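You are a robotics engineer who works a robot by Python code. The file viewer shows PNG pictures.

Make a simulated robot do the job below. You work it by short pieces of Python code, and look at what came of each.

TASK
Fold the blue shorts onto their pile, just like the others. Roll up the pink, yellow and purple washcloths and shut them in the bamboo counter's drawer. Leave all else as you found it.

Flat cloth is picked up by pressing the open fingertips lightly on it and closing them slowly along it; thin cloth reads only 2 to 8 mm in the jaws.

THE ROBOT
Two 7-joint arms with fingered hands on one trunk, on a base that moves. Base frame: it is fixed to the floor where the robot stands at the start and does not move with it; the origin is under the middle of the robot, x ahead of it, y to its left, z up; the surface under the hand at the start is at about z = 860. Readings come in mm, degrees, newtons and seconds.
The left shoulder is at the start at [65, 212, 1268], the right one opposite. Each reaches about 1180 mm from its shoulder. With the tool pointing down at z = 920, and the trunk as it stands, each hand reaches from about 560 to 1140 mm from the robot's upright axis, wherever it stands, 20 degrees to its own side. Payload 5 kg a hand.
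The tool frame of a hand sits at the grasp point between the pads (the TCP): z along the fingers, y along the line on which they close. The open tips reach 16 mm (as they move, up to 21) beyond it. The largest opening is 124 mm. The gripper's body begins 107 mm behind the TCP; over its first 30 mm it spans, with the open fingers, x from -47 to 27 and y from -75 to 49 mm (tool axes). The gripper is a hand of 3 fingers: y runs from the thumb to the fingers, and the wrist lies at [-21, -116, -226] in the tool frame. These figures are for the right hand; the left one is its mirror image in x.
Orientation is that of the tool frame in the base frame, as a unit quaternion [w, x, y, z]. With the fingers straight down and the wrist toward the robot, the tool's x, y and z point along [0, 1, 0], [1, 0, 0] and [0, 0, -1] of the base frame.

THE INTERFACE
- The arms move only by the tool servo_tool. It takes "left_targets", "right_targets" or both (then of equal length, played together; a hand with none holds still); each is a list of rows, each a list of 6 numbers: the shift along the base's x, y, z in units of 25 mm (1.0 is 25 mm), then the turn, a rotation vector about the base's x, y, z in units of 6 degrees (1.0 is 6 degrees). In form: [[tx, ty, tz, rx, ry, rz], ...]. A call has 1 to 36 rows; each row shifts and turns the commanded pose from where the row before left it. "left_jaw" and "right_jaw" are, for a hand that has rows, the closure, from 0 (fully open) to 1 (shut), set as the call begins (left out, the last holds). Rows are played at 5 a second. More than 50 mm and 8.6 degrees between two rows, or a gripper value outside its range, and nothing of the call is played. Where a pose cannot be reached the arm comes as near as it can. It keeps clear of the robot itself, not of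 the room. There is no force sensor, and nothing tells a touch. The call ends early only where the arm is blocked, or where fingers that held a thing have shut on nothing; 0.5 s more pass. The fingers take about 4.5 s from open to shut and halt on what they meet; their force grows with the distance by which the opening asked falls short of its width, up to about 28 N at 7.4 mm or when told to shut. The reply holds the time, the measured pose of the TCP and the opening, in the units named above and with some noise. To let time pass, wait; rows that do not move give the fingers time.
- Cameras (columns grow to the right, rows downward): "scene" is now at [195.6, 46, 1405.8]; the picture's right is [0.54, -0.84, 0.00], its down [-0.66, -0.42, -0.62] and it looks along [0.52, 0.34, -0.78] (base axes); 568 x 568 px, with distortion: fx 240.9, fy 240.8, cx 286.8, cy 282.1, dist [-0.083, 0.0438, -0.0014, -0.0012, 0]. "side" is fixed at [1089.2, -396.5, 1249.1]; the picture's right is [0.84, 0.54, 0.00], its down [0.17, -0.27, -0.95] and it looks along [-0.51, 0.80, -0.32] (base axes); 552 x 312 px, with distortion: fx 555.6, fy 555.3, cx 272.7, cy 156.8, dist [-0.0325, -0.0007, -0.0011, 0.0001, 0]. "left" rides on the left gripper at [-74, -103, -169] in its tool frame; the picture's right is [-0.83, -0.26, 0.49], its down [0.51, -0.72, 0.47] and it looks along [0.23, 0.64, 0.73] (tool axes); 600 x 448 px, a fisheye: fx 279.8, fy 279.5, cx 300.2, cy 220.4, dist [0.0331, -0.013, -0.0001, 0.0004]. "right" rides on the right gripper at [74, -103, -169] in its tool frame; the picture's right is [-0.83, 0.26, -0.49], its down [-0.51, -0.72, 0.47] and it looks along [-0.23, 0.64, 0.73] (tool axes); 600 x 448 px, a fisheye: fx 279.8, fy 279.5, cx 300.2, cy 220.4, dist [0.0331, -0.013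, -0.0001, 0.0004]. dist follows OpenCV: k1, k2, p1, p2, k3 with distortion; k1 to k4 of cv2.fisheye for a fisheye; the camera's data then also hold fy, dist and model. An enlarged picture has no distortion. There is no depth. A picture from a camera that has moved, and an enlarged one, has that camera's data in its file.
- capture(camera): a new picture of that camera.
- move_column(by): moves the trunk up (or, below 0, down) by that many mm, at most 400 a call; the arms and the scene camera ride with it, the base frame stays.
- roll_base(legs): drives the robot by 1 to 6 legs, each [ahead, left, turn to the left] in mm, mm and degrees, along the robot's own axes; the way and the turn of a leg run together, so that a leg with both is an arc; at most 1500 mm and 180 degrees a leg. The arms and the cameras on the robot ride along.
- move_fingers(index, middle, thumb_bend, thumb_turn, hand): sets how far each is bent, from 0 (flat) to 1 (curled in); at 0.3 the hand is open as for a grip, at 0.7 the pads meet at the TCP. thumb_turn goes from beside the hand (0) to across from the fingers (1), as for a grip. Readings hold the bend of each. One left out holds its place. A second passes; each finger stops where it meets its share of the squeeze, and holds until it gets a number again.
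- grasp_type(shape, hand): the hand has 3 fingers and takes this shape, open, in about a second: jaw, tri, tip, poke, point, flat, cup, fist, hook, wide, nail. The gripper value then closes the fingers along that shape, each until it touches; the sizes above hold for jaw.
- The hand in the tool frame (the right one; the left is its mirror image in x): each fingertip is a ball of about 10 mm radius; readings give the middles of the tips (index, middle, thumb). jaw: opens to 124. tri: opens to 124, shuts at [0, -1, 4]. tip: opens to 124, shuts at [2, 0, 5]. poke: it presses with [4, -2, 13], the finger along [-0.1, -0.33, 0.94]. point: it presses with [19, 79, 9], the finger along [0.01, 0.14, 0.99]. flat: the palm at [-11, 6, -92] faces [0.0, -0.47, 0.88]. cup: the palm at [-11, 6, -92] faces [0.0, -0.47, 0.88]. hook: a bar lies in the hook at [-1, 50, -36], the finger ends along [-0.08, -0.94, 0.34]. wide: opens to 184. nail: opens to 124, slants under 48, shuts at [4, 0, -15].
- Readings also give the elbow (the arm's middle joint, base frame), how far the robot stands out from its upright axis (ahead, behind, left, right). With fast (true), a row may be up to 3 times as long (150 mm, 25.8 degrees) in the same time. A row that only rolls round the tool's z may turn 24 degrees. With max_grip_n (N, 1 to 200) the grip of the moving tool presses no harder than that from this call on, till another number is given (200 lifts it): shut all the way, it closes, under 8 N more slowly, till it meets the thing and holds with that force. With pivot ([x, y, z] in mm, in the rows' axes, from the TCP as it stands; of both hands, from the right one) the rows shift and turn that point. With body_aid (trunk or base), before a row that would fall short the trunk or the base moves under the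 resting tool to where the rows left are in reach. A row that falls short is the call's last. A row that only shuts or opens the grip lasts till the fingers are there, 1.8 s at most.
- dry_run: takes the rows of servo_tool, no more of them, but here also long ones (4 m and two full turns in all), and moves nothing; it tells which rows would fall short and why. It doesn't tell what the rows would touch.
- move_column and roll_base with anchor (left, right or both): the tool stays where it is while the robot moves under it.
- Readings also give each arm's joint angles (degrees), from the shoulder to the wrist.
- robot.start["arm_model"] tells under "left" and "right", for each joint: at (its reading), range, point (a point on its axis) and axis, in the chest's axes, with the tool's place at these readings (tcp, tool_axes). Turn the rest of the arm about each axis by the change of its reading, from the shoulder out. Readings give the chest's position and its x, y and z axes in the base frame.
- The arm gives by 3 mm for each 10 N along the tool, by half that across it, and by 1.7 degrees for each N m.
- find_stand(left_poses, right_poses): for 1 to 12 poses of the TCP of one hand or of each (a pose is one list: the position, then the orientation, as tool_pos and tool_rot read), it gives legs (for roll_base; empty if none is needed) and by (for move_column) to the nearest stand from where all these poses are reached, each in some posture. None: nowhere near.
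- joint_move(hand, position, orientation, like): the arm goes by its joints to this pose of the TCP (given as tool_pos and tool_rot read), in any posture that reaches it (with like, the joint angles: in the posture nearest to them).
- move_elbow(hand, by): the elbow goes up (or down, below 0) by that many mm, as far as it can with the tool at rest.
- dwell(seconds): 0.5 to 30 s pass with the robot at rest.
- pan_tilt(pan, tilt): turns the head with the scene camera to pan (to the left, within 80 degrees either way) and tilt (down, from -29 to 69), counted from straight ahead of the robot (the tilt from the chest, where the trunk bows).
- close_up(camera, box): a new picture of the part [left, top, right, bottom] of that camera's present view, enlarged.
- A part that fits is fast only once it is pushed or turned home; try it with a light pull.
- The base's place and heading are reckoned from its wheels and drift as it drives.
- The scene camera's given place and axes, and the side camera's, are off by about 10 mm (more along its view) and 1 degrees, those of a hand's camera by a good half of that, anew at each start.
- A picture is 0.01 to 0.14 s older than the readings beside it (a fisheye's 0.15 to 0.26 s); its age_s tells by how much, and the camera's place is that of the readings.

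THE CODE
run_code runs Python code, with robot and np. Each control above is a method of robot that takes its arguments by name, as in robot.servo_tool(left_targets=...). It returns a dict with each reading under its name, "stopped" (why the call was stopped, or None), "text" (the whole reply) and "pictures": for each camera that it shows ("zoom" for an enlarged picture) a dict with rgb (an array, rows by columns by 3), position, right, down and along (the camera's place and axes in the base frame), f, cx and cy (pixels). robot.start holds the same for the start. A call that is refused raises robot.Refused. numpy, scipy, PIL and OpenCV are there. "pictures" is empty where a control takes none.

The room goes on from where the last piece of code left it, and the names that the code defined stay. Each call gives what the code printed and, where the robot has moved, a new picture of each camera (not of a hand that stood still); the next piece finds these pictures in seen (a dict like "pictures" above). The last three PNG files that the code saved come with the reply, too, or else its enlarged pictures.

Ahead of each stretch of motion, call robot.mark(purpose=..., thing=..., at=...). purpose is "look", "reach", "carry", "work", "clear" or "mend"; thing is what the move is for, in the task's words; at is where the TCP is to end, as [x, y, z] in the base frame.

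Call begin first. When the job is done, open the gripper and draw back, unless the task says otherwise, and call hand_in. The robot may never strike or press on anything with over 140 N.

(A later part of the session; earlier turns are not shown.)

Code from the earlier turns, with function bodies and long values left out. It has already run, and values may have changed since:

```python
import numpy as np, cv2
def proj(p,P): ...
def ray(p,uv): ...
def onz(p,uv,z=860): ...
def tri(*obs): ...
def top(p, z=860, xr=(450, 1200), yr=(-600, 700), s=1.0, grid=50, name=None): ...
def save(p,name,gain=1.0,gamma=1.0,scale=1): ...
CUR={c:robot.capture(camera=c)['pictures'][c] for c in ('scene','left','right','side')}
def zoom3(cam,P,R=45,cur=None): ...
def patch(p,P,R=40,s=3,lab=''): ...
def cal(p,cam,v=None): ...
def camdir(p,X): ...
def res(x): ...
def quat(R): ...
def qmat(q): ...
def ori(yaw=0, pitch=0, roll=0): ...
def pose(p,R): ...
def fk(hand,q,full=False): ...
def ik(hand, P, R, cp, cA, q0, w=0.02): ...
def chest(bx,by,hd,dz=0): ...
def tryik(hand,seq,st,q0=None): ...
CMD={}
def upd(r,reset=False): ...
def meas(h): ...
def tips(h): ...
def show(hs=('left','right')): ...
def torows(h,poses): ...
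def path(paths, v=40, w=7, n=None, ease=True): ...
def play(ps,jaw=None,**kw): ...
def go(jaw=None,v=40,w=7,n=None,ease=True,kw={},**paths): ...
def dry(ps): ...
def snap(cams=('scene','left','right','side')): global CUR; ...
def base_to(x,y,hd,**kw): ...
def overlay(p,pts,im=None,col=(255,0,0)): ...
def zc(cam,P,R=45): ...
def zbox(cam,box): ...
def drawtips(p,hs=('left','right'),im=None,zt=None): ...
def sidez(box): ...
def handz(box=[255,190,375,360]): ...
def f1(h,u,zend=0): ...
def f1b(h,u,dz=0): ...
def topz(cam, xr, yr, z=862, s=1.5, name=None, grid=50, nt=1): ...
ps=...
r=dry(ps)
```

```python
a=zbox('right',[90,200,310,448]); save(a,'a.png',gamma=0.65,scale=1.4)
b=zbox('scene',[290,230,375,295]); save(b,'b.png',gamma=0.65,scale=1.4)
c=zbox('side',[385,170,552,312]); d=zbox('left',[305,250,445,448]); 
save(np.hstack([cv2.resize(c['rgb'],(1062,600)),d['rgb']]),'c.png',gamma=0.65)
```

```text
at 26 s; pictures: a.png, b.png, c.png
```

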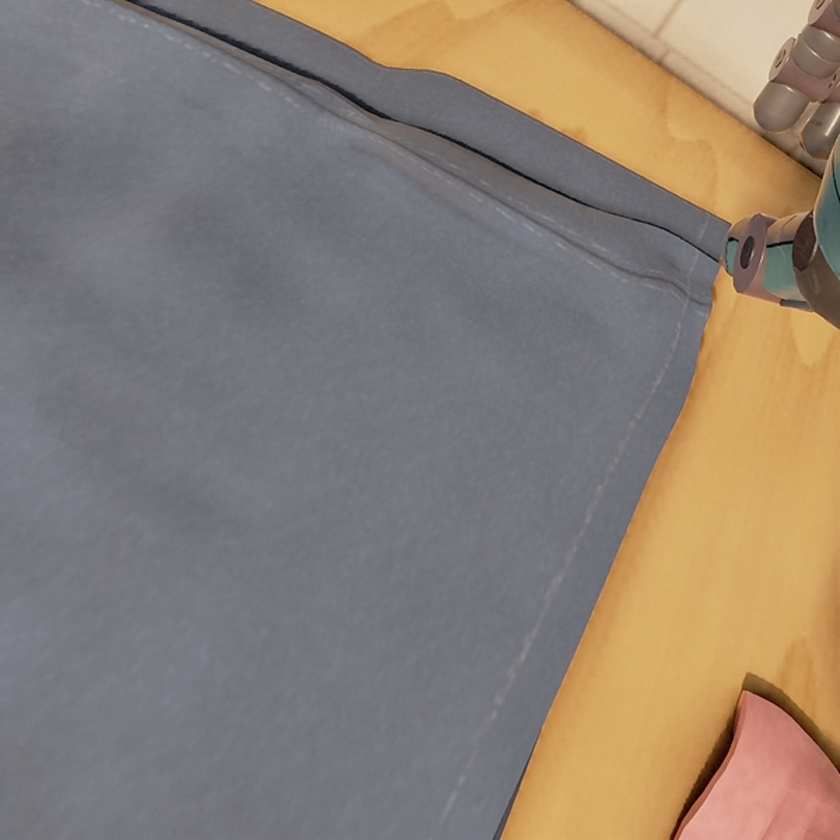

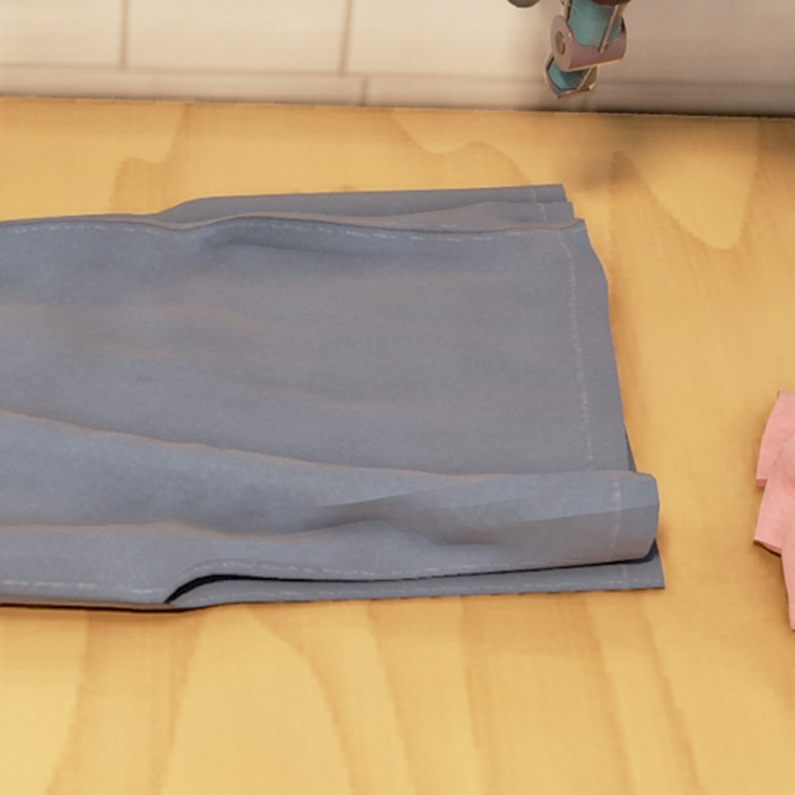

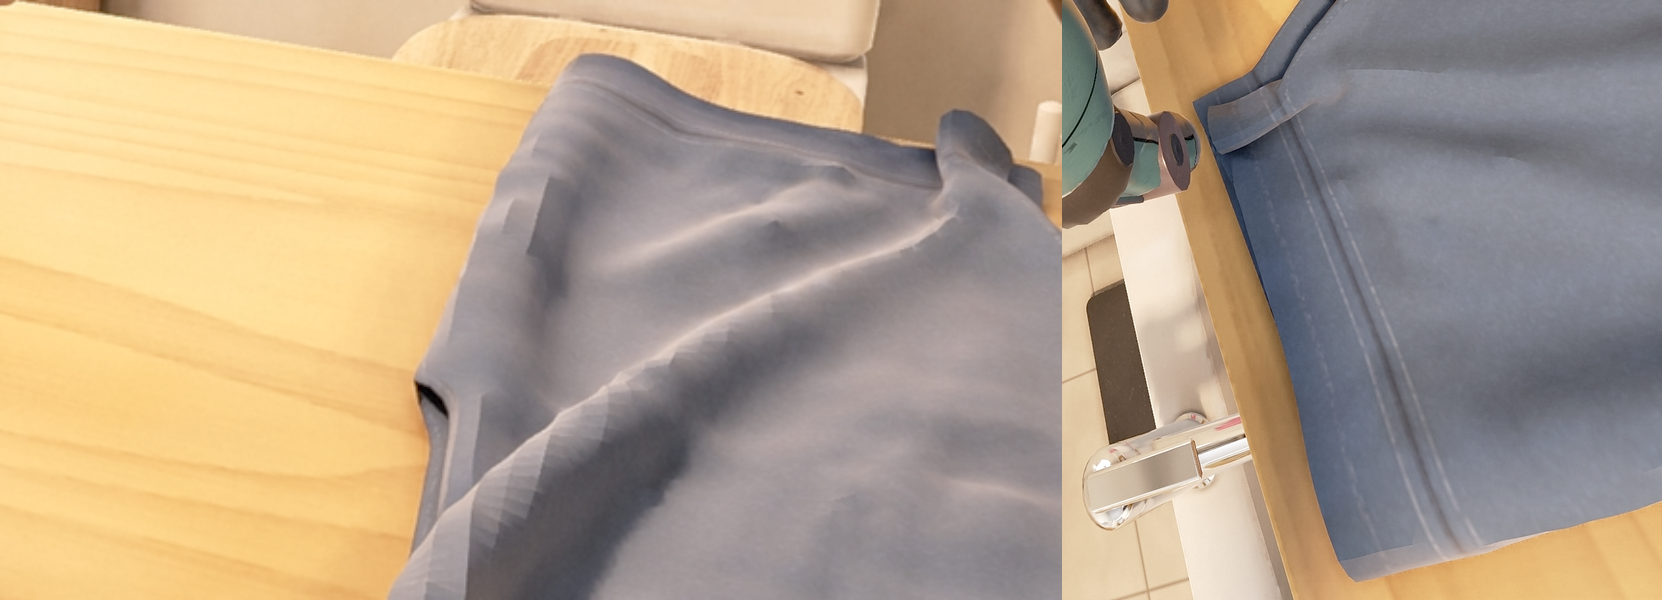

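```python
topz('right',(820,1220),(60,520),z=868,s=2,name='a.png'); topz('left',(800,1220),(150,620),z=868,s=2,name='b.png')
def orit(yaw,pitch=0,lean=0):
    # lean>0: about the closing axis, fingers point to the hand's right (for yaw 90: ahead)
    return ori(yaw,pitch,-lean)
def pair(c,ang,z,half,yl,yr,ll=0,lr=0,pl=0,pr=0):
    # ang: direction the pair faces; left hand on its left
    a=np.radians(ang); l=np.array([-np.sin(a),np.cos(a),0]); c=np.array([c[0],c[1],z],float)
    return (c+half*l,orit(ang+yl,pl,ll)),(c-half*l,orit(ang+yr,pr,lr))
for st in[(200,30,35),(220,20,40),(230,0,45)]:
  for yl in(-30,-20):
    print(st,yl)
    seq=[pair((994,313),97.4,880,105,yl,-5,0,5),pair((950,305),92,1030,105,yl,-5,15,10),pair((900,280),75,1190,105,yl,-5,25,10)]
    for o in tryik('left',[s[0] for s in seq],st,[80,10,-70,90,20,-100,80]): print(' L',o)
    for o in tryik('right',[s[1] for s in seq],st,[85,32,-46,53,84,-73,-56]): print(' R',o)
```

```text
(200, 30, 35) -30
 L (0, 0, [80, 1, -68, 87, 15, -112, 94], [473, 452, 1009])
 L (0, 0, [87, 11, -64, 109, 25, -113, 100], [447, 533, 1059])
 L (0, 0, [91, 16, -49, 120, 40, -109, 89], [427, 579, 1105])
 R (0, 0, [82, 36, -46, 65, 78, -67, -45], [809, -117, 1068])
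 R (0, 0, [85, 43, -45, 86, 72, -73, -26], [822, -169, 1111])
 R (0, 0, [94, 49, -41, 100, 68, -88, 1], [833, -203, 1173])
(200, 30, 35) -20
 L (0, 0, [90, 1, -80, 84, 31, -113, 112], [503, 472, 1076])
 L (0, 0, [99, 12, -77, 107, 37, -113, 120], [468, 557, 1146])
 L (0, 0, [104, 21, -63, 120, 47, -106, 109], [419, 616, 1201])
 R (0, 0, [82, 36, -46, 65, 78, -67, -45], [809, -117, 1068])
 R (0, 0, [85, 43, -45, 86, 72, -73, -26], [822, -169, 1111])
 R (0, 0, [94, 49, -41, 100, 68, -88, 1], [833, -203, 1173])
(220, 20, 40) -30
 L (0, 0, [80, -2, -70, 88, 15, -112, 93], [468, 444, 1007])
 L (0, 0, [85, 7, -64, 110, 23, -113, 97], [439, 516, 1046])
 L (0, 0, [90, 12, -48, 120, 39, -109, 86], [423, 560, 1091])
 R (0, 0, [77, 43, -44, 73, 78, -66, -40], [837, -139, 1064])
 R (0, 0, [82, 50, -42, 92, 72, -73, -21], [850, -184, 1111])
 R (0, 0, [91, 55, -38, 105, 68, -88, 5], [862, -212, 1174])
(220, 20, 40) -20
 L (0, 0, [89, -2, -80, 84, 29, -113, 110], [496, 463, 1068])
 L (0, 0, [98, 9, -76, 107, 36, -113, 118], [460, 547, 1136])
 L (0, 0, [103, 17, -62, 120, 46, -106, 106], [412, 604, 1189])
 R (0, 0, [77, 43, -44, 73, 78, -66, -40], [837, -139, 1064])
 R (0, 0, [82, 50, -42, 92, 72, -73, -21], [850, -184, 1111])
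 R (0, 0, [91, 55, -38, 105, 68, -88, 5], [862, -212, 1174])
(230, 0, 45) -30
 L (0, 0, [81, -4, -72, 86, 15, -110, 91], [456, 426, 1011])
 L (0, 0, [82, 3, -62, 108, 19, -112, 91], [423, 481, 1024])
 L (0, 0, [87, 6, -46, 118, 36, -110, 79], [413, 521, 1068])
 R (0, 0, [74, 48, -42, 76, 78, -64, -37], [857, -155, 1068])
 R (0, 0, [79, 55, -40, 95, 72, -72, -18], [871, -195, 1118])
 R (0, 0, [88, 60, -36, 108, 69, -88, 8], [882, -219, 1179])
(230, 0, 45) -20
 L (0, 0, [85, -6, -77, 83, 22, -113, 104], [476, 431, 1044])
 L (0, 0, [94, 5, -74, 106, 31, -113, 112], [440, 519, 1109])
 L (0, 0, [99, 13, -59, 118, 43, -107, 100], [398, 573, 1158])
 R (0, 0, [74, 48, -42, 76, 78, -64, -37], [857, -155, 1068])
 R (0, 0, [79, 55, -40, 95, 72, -72, -18], [871, -195, 1118])
 R (0, 0, [88, 60, -36, 108, 69, -88, 8], [882, -219, 1179])
at 26 s; pictures: a.png, b.png
```

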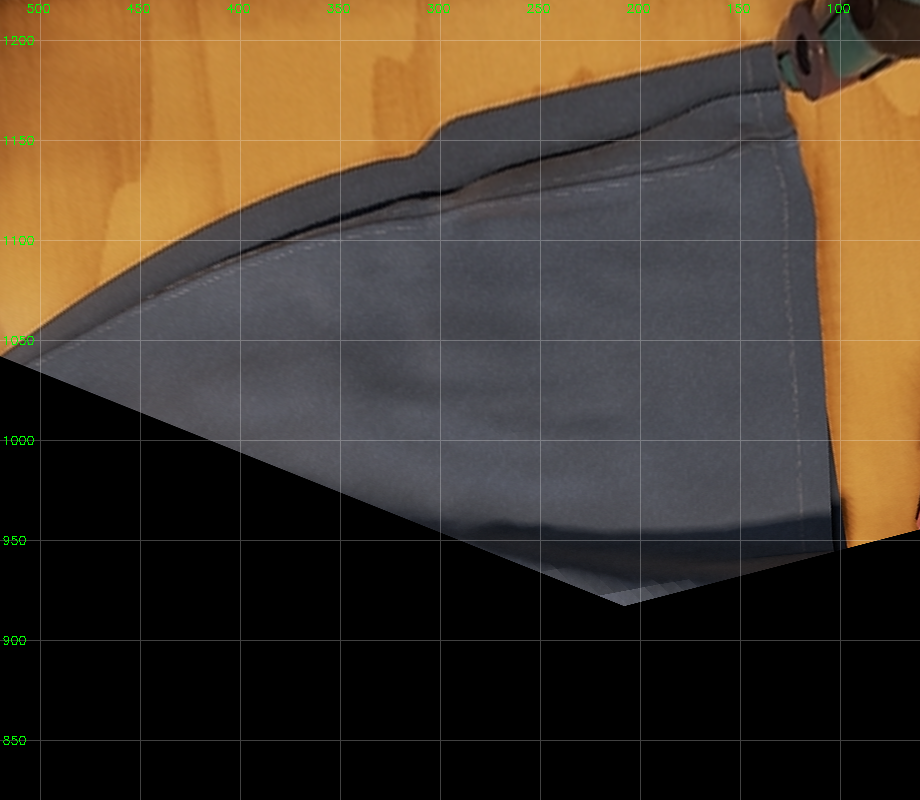

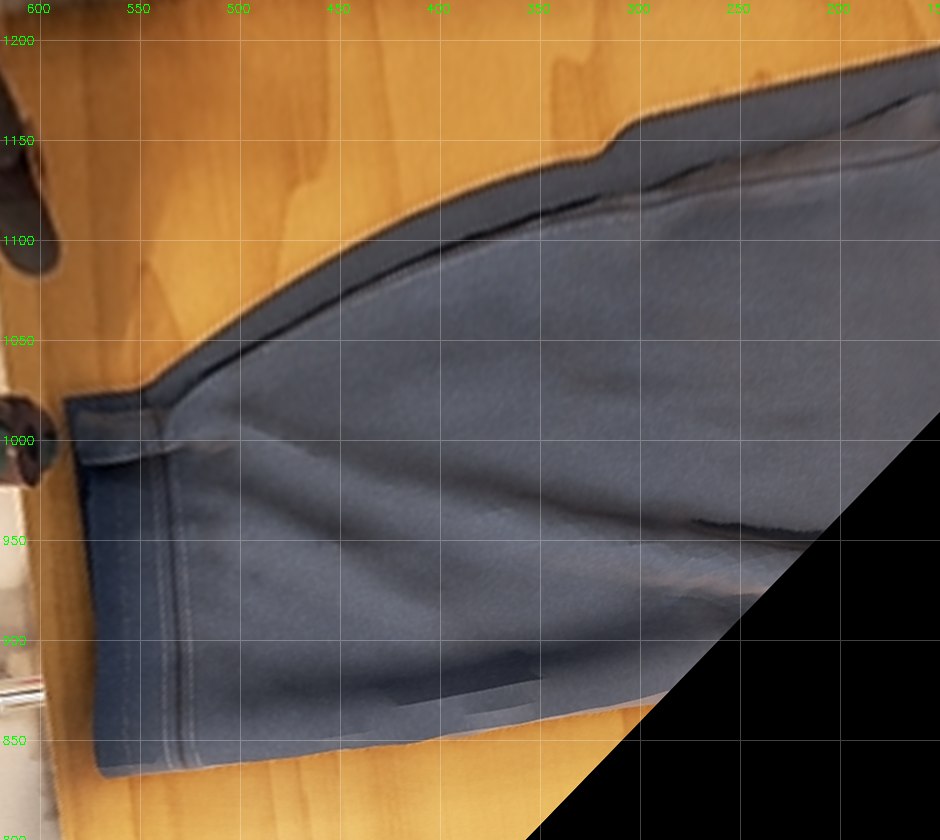

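```python
ps=path(dict(left=[([940,480,990],ori(18)),([875,370,980],ori(35))],right=[([1080,175,990],ori(30,6)),([1040,280,985],orit(62,0,5))]),v=32)
r=dry(ps)
if 'every row' in r['text']:
    robot.mark(purpose='reach',thing='blue shorts at the cross fold',at=[1040,280,985])
    play(ps,jaw=dict(left=0.42,right=0.42)); show()
    r=base_to(210,25,38,anchor='both'); print(r['text'])
```

```text
every row is in reach
left fingertips at the last pose, as now bent (base frame): [[903.0, 380.0, 975.0], [890.0, 400.0, 975.0], [852.0, 354.0, 976.0]]
right fingertips at the last pose, as now bent (base frame): [[1046.0, 308.0, 979.0], [1066.0, 297.0, 981.0], [1027.0, 256.0, 981.0]]
t 28.3 stopped None base [50.5, 186.2, 7.2] chest [95.8, 191.7, 1276.0]
left [875.3 371.1 980.4] err [0.3 1.1 0.4] rot err [-0.05 -0.1   0.23] open 69.5 bend [0.47, 0.47, 0.48, 1.0] 
   tips [[-9.3, 44.9, 5.8], [15.0, 45.1, 5.0], [0.1, -45.8, 3.8]] world [[917.4, 389.4, 974.7], [903.5, 409.4, 975.4], [837.8, 344.8, 976.6]] 
   q [75.7, 15.1, -39.3, 92.6, 9.4, -106.7, 59.4] elbow [454.0, 553.0, 995.0]
right [1040.5  281.3  985.2] err [0.5 1.3 0.2] rot err [-0.15  0.08  0.09] open 68.8 bend [0.47, 0.47, 0.49, 1.0] 
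   tips [[7.9, 44.9, 5.1], [-15.0, 44.8, 4.7], [0.3, -46.5, 4.0]] world [[1054.9, 324.4, 979.3], [1075.0, 313.7, 981.7], [1018.8, 240.2, 981.3]] 
   q [99.6, 13.7, -59.2, 47.2, 74.5, -64.3, -31.7] elbow [606.9, -42.0, 1162.0]
clock: 33.5
left_tool_pos: [868.8, 377.1, 979.7]
left_tool_rot: [0.001, 0.456, 0.89, 0.0]
left_opening: 69.5
left_shape: jaw
left_bend: [0.47, 0.47, 0.48, 1.0]
left_fingertips: [[-9.3, 44.9, 5.8], [15.0, 45.1, 5.0], [0.1, -45.8, 3.8]]
left_joint angles: [74.7, 5.2, -49.2, 99.8, 14.9, -102.7, 49.4]
left_elbow: [413.0, 477.8, 977.9]
right_tool_pos: [1034.4, 289.4, 984.9]
right_tool_rot: [0.044, 0.232, 0.972, -0.01]
right_opening: 68.8
right_shape: jaw
right_bend: [0.47, 0.47, 0.49, 1.0]
right_fingertips: [[7.9, 44.9, 5.1], [-15.0, 44.8, 4.7], [0.3, -46.5, 4.0]]
right_joint angles: [85.2, 54.7, -56.0, 97.3, 62.3, -65.5, 11.5]
right_elbow: [834.9, -226.1, 1136.9]
trunk travel left (down, up): [-460.0, 104.0]
robot x, y, heading: [210.2, 20.2, 38.8]
stands out: [900.0, 260.0, 310.0, 680.0]
chest position: [243.4, 50.3, 1275.9]
chest axes: [[0.7096, 0.5676, -0.4174], [-0.6247, 0.7808, -0.0001], [0.3259, 0.2609, 0.9087]]
head pan, tilt: [5.0, 42.1]
at 33 s; pictures: scene, right, left, side
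```

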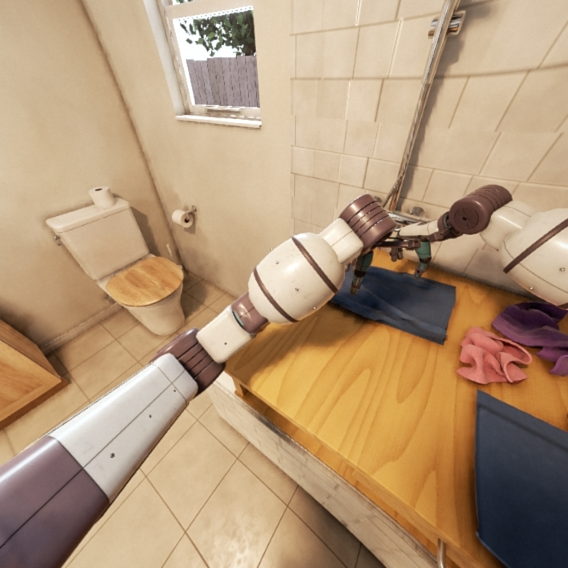

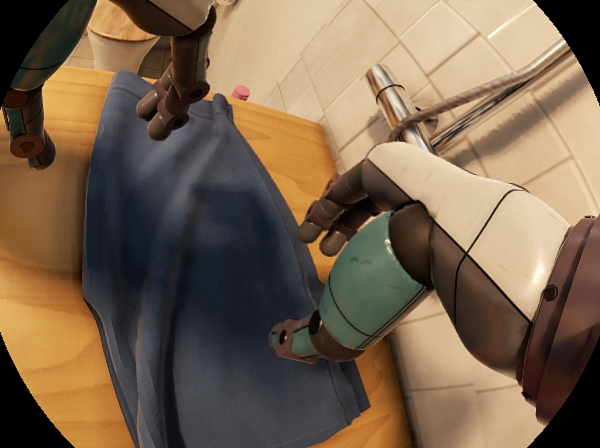

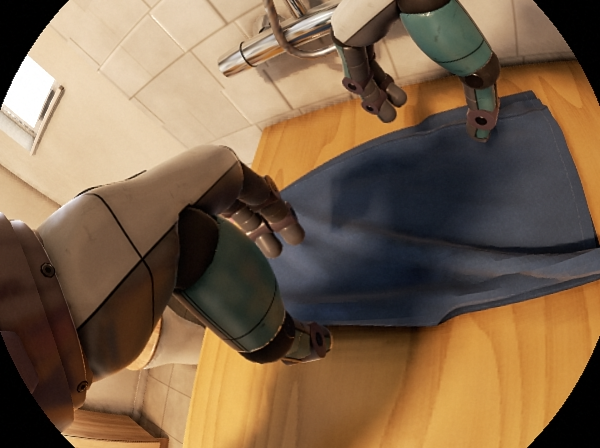

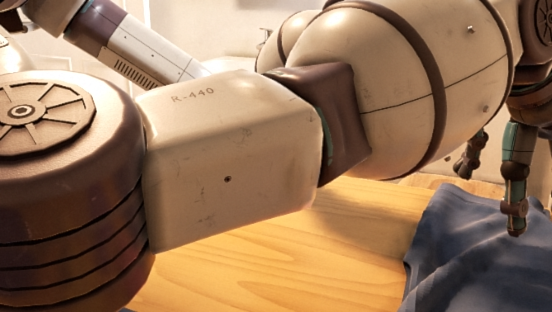

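```python
C=snap()
top(C['right'],xr=(800,1240),yr=(60,620),z=866,s=2,name='a.png'); top(C['left'],xr=(800,1240),yr=(60,620),z=866,s=2,name='b.png');topz('scene',(800,1240),(60,620),z=866,s=2,name='c.png');
```

```text
at 33 s; pictures: a.png, b.png, c.png
```

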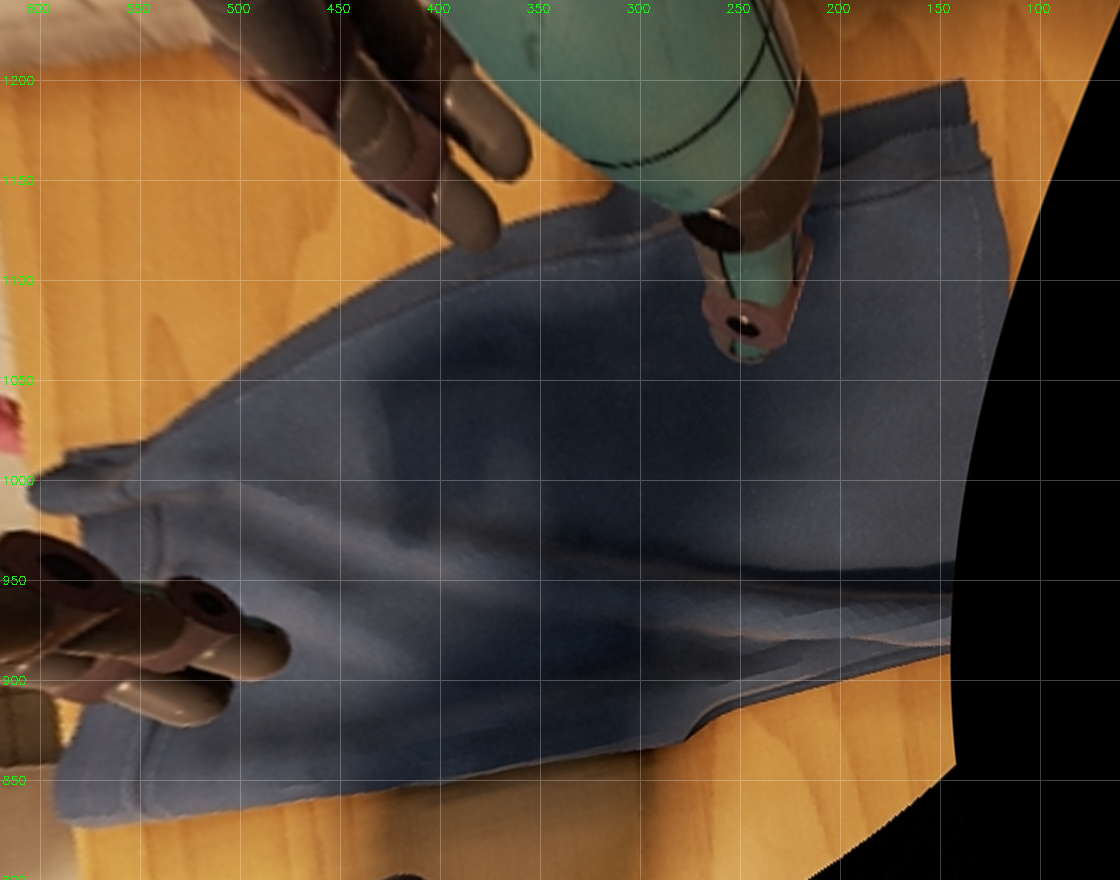

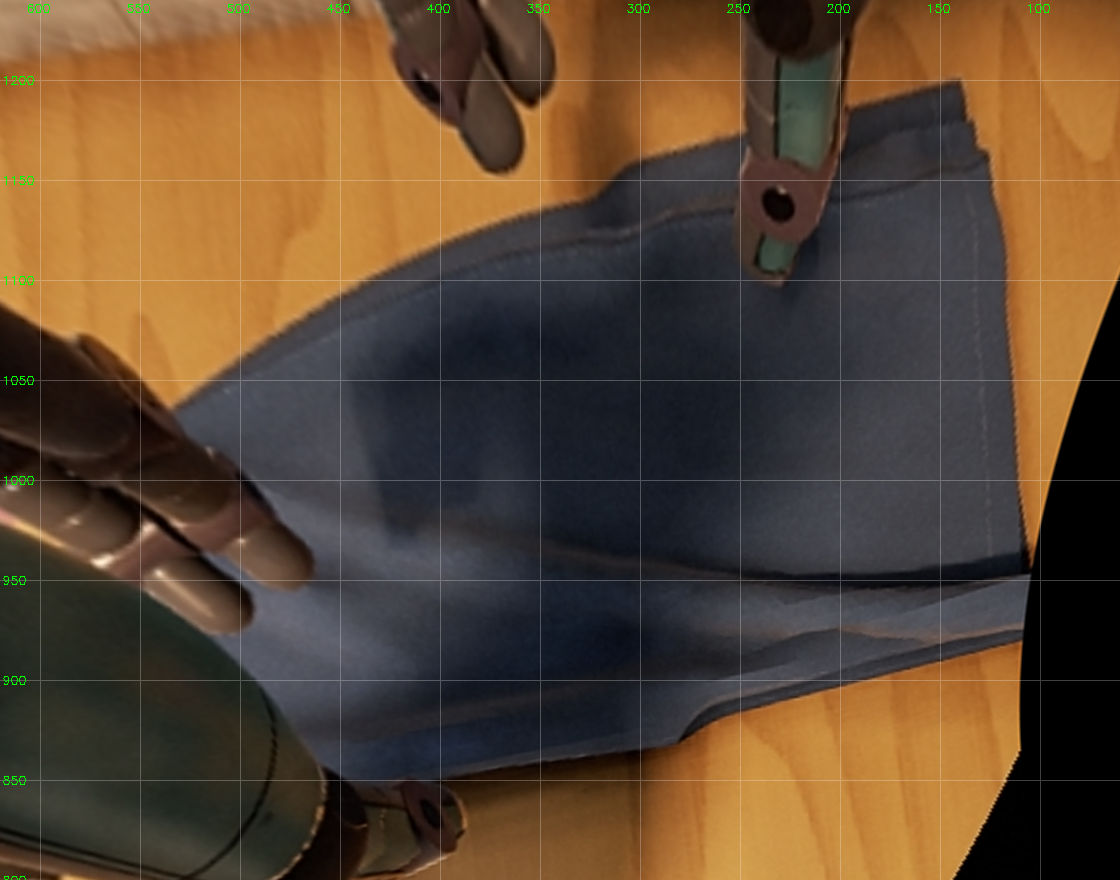

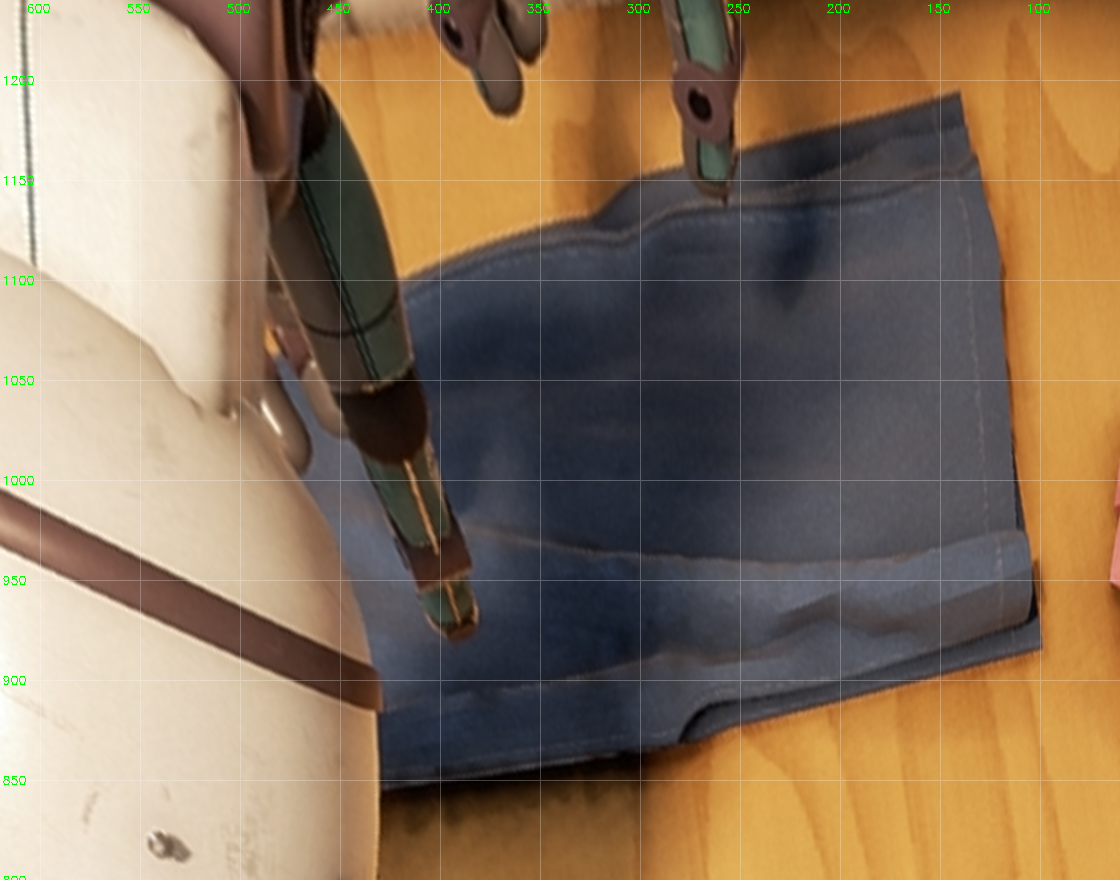

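```python
ps=path(dict(left=[([895,330,935],ori(62)),([905,318,905],ori(70)),([905,318,883],ori(70))],right=[([1070,330,935],orit(85,0,6)),([1089,341,905],orit(93,0,5)),([1089,341,884],orit(93,0,5))]),v=16,w=6)
r=dry(ps)
if 'every row' in r['text']:
    robot.mark(purpose='reach',thing='blue shorts at the cross fold',at=[1089,341,884])
    play(ps); show()
```

```text
every row is in reach
left fingertips at the last pose, as now bent (base frame): [[929.0, 357.0, 878.0], [906.0, 365.0, 878.0], [889.0, 275.0, 879.0]]
right fingertips at the last pose, as now bent (base frame): [[1079.0, 385.0, 878.0], [1102.0, 386.0, 880.0], [1092.0, 294.0, 880.0]]
t 35.9 stopped None base [210.2, 20.1, 38.8] chest [242.8, 49.5, 1276.3]
left [904.9 317.8 883.7] err [-0.1 -0.2  0.7] rot err [-0.25 -0.07 -0.04] open 69.5 bend [0.47, 0.47, 0.48, 1.0] 
   tips [[-9.3, 44.9, 5.8], [15.0, 45.1, 5.0], [0.1, -45.8, 3.8]] world [[929.0, 356.8, 877.8], [906.3, 365.3, 878.5], [889.1, 274.8, 880.1]] 
   q [82.9, -1.5, -70.4, 82.9, 17.1, -110.0, 94.6] elbow [475.9, 448.1, 1027.9]
right [1088.7  340.7  885.3] err [-0.3 -0.3  1.3] rot err [ 0.21 -0.04 -0.01] open 69.2 bend [0.47, 0.47, 0.49, 1.0] 
   tips [[7.9, 44.9, 5.1], [-15.0, 44.8, 4.7], [0.3, -46.5, 4.0]] world [[1078.9, 385.2, 879.7], [1101.7, 386.3, 882.1], [1091.2, 294.3, 881.1]] 
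   q [84.4, 42.9, -55.9, 70.0, 84.4, -60.8, -40.7] elbow [836.9, -135.0, 1099.0]
at 36 s; pictures: scene, right, left, side
```

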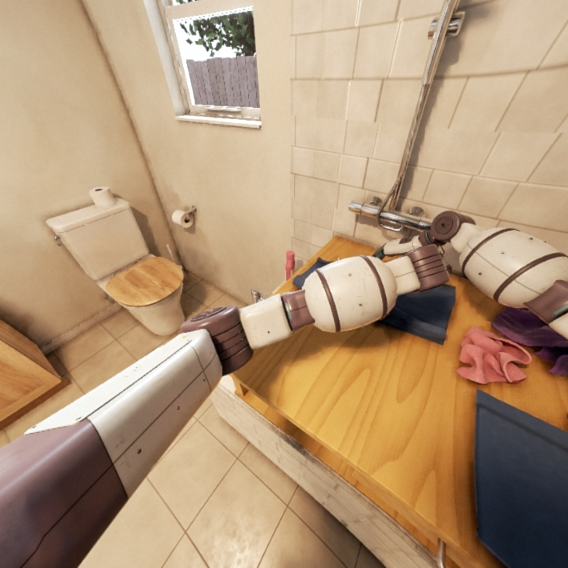

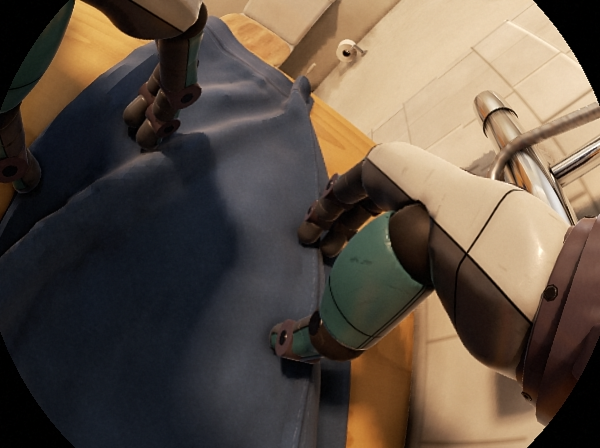

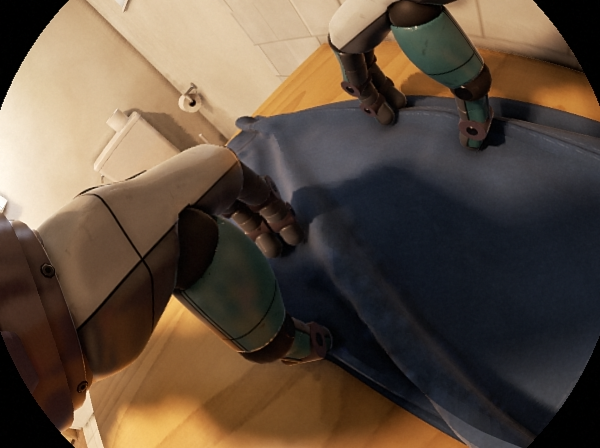

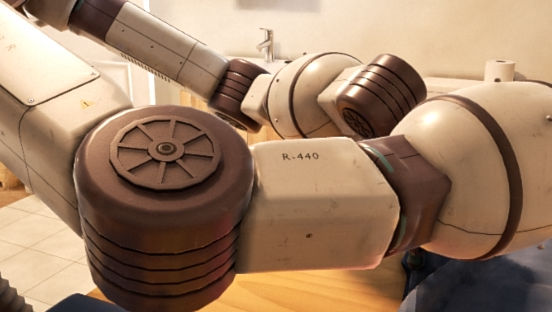

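```python
robot.mark(purpose='work',thing='blue shorts: pinch the cross fold',at=[1089,341,882])
ps={h:[(CMD[h][0]+[0,0,-2.5],CMD[h][1])]*15 for h in('left','right')}
play(ps,jaw=dict(left=1,right=1)); show()
C=snap()
save(zbox('left',[300,40,540,220]),'a.png',gamma=0.65,scale=1.4); save(zbox('right',[0,60,240,240]),'b.png',gamma=0.65,scale=1.4)
```

```text
t 40.0 stopped None base [210.2, 20.1, 38.8] chest [242.2, 49.2, 1276.5]
left [905.1 317.6 880.5] err [ 0.1 -0.4  0. ] rot err [-0.25 -0.07 -0.04] open 0.0 bend [0.71, 0.71, 0.7, 1.0] 
   tips [[-7.8, 0.0, 4.2], [17.0, 1.1, 4.6], [1.0, -9.3, 3.5]] world [[912.4, 314.9, 876.3], [889.5, 324.4, 875.9], [901.0, 309.2, 877.0]] 
   q [82.7, -1.5, -70.5, 82.6, 16.9, -109.7, 94.5] elbow [475.0, 447.1, 1026.0]
right [1088.2  340.1  884.1] err [-0.8 -0.9  2.6] rot err [ 0.1  -0.04 -0.01] open 3.8 bend [0.71, 0.71, 0.67, 1.0] 
   tips [[6.6, 8.0, 3.6], [-16.9, 6.2, 4.5], [-0.1, -14.9, 2.8]] world [[1081.5, 347.8, 879.9], [1105.1, 347.2, 881.1], [1089.3, 325.2, 881.3]] 
   q [84.3, 42.8, -55.9, 70.0, 84.3, -60.8, -40.6] elbow [837.1, -134.8, 1098.0]
at 40 s; pictures: scene, right, left, side, a.png, b.png
```

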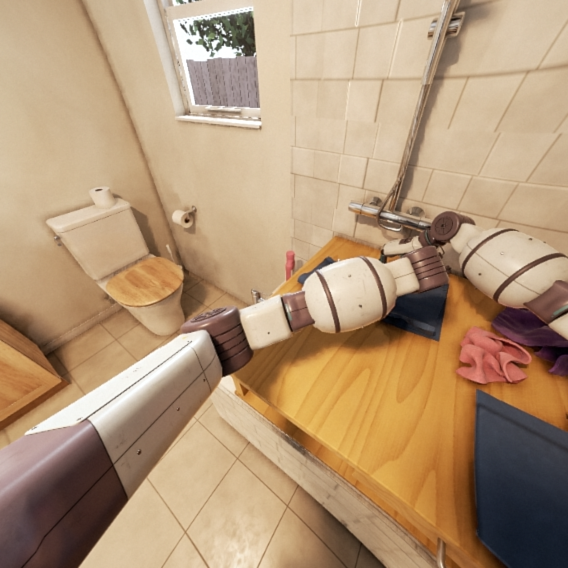

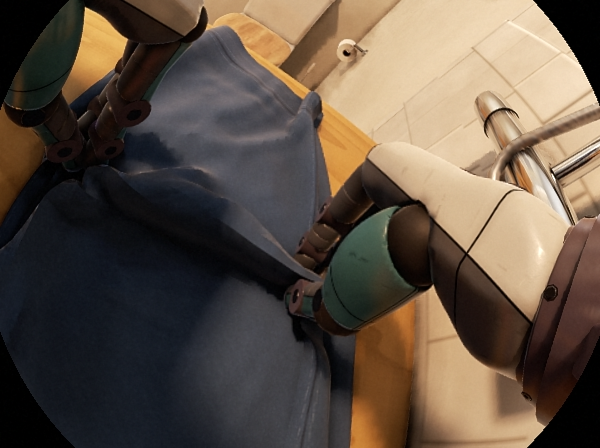

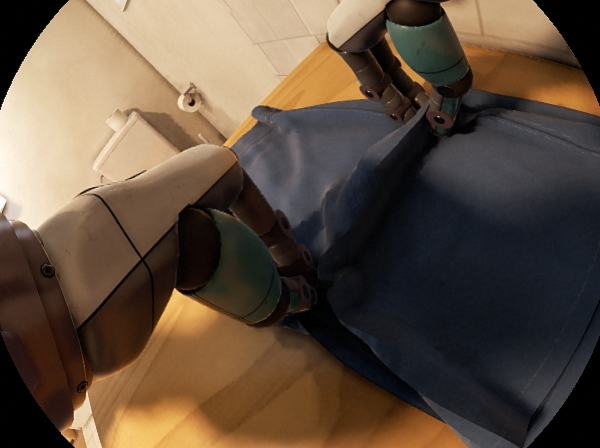

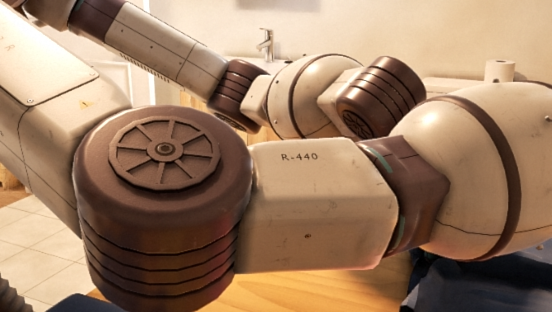

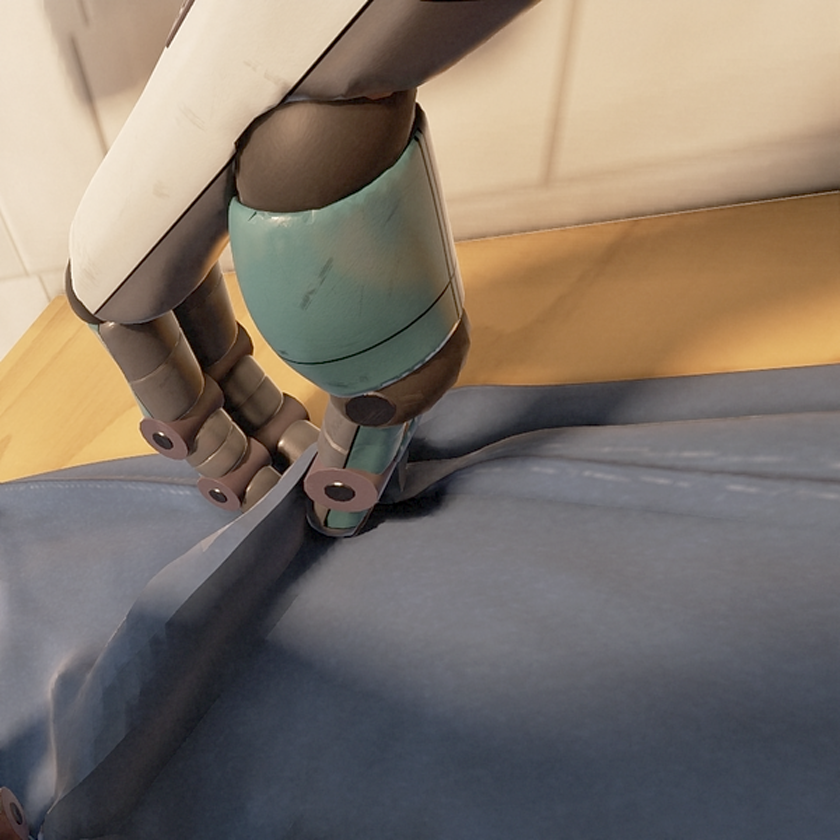

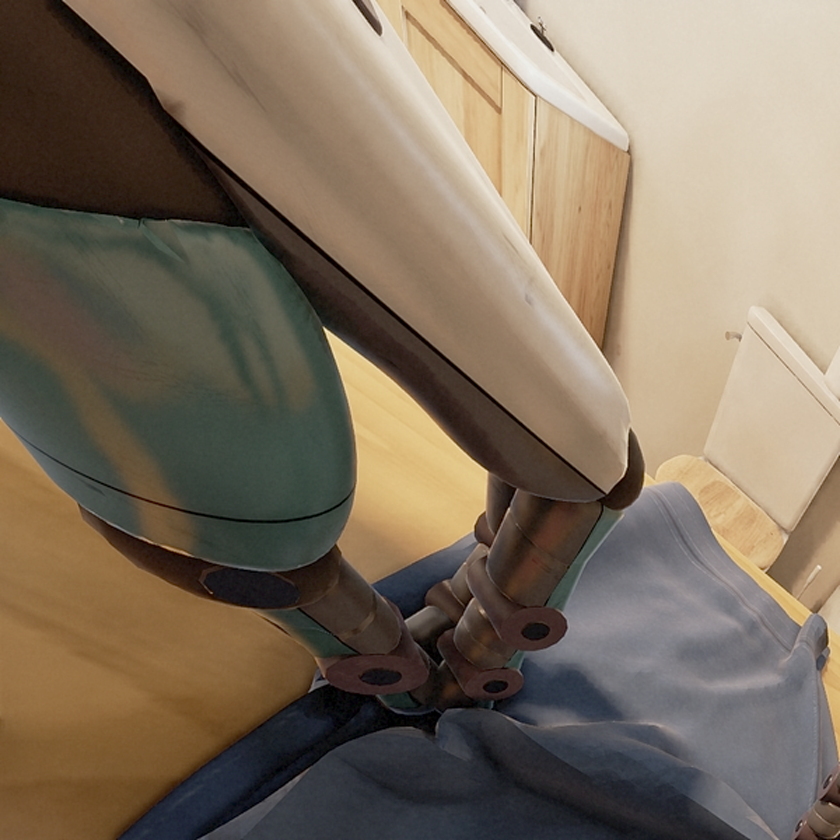

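```python
top(C['right'],xr=(800,1240),yr=(60,620),z=866,s=2,name='a.png'); top(C['left'],xr=(800,1240),yr=(60,620),z=866,s=2,name='b.png'); save(zbox('left',[230,210,400,380]),'c.png',gamma=0.5,scale=1.4)
```

```text
at 40 s; pictures: a.png, b.png, c.png
```

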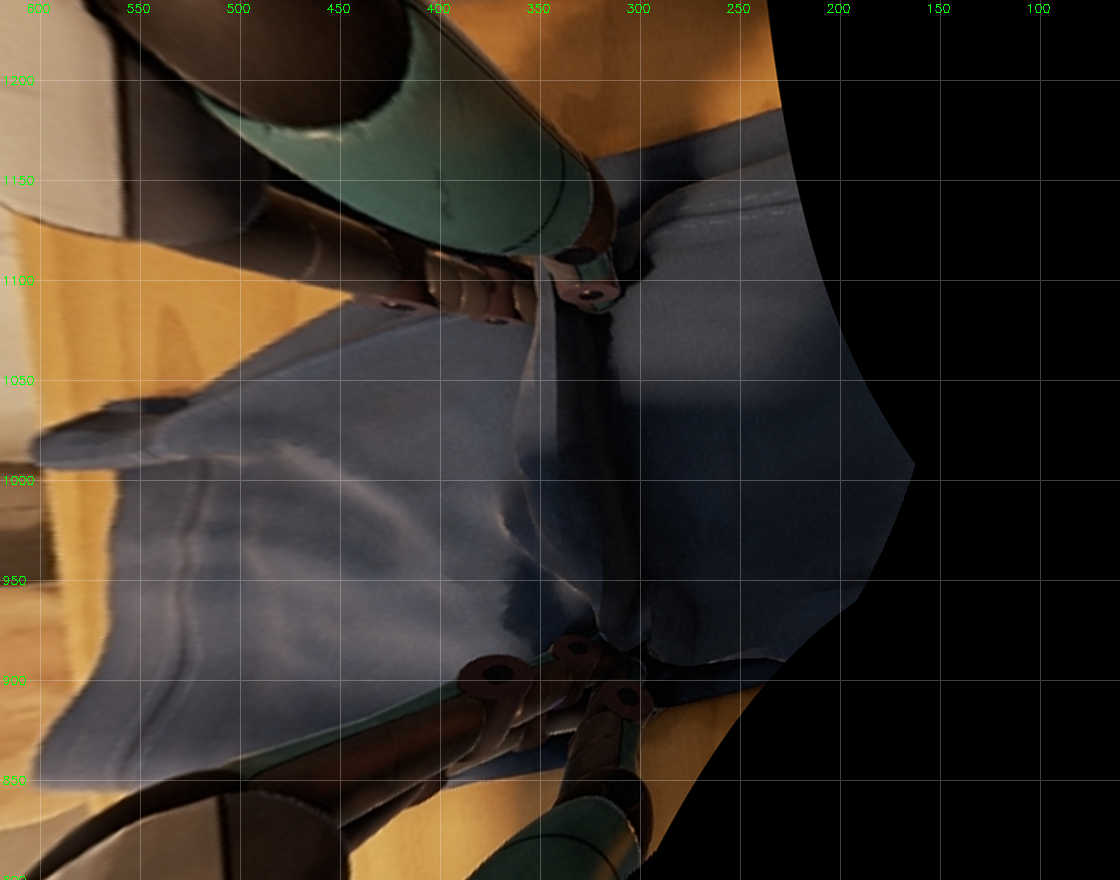

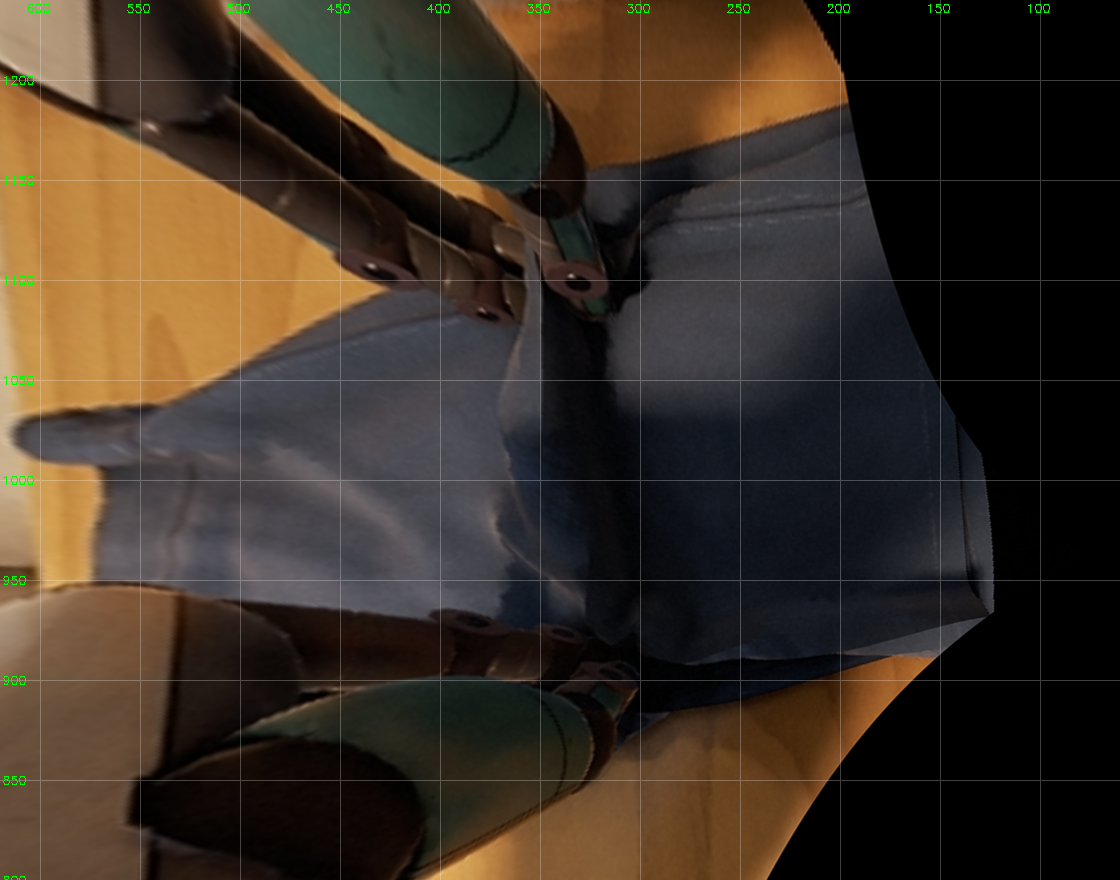

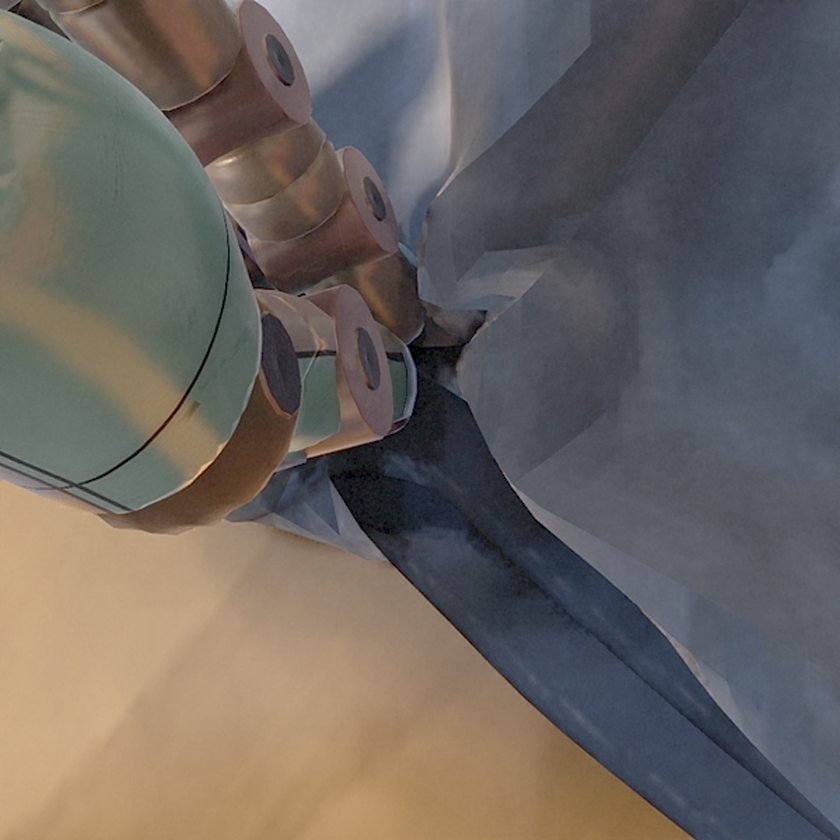

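```python
robot.mark(purpose='mend',thing='blue shorts: pinch the centre fold again',at=[907,319,875])
R=ori(72)
ps={'left':[(np.array([905,318,z],float),ori(71)) for z in(886,891,893,893,893,893,893,893,893)]+[(np.array([907,319,z],float),R) for z in(892,888,883,878,875.5)]}
play(ps,jaw=dict(left=0.47)); show(['left'])
```

```text
t 43.1 stopped None base [210.2, 20.1, 38.8] chest [241.8, 49.2, 1276.6]
left [907.3 319.2 877.4] err [0.3 0.2 1.9] rot err [ 0.08 -0.24 -0.06] open 65.4 bend [0.49, 0.49, 0.49, 1.0] 
   tips [[-8.7, 43.5, 5.4], [15.7, 41.5, 4.6], [0.1, -43.9, 4.0]] world [[929.1, 357.9, 872.1], [905.3, 363.5, 872.9], [893.6, 277.5, 873.3]] 
   q [84.6, -1.5, -73.0, 81.3, 19.7, -109.5, 98.2] elbow [481.1, 451.2, 1039.2]
at 43 s; pictures: scene, left, side
```

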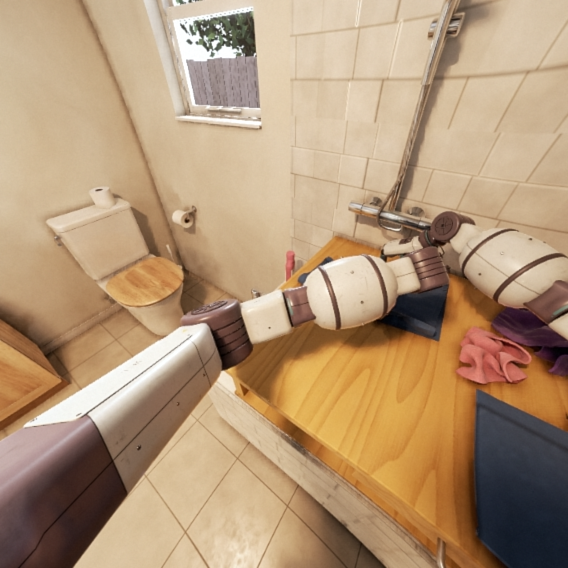

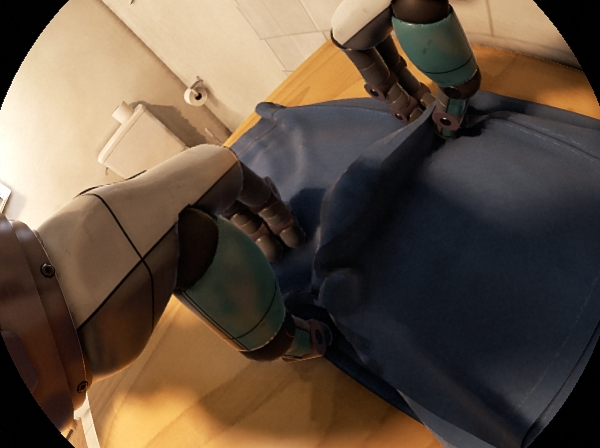

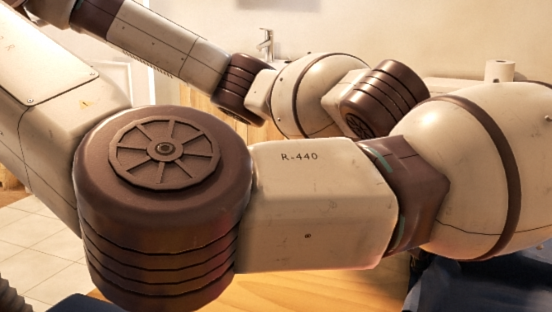

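```python
robot.mark(purpose='work',thing='blue shorts: pinch the cross fold',at=[907,319,874])
ps={'left':[(np.array([907,319,874.]),CMD['left'][1])]*14}
play(ps,jaw=dict(left=1)); show(['left'])
C=snap()
save(zbox('left',[230,210,400,380]),'a.png',gamma=0.5,scale=1.4); save(zbox('right',[20,90,160,230]),'b.png',gamma=0.5,scale=1.4)
```

```text
t 46.1 stopped None base [210.2, 20.1, 38.8] chest [241.9, 49.0, 1276.5]
left [907.  318.8 877. ] err [ 0.  -0.2  3. ] rot err [ 0.21 -0.15 -0.06] open 29.3 bend [0.58, 0.55, 0.66, 1.0] 
   tips [[-9.1, 28.2, 4.9], [15.7, 31.9, 4.5], [-0.1, -18.0, 4.1]] world [[924.4, 342.8, 872.2], [902.0, 354.0, 872.6], [901.5, 301.7, 872.8]] 
   q [84.6, -1.5, -73.1, 81.3, 19.6, -109.6, 98.2] elbow [481.0, 451.0, 1038.0]
at 46 s; pictures: scene, left, side, a.png, b.png
```

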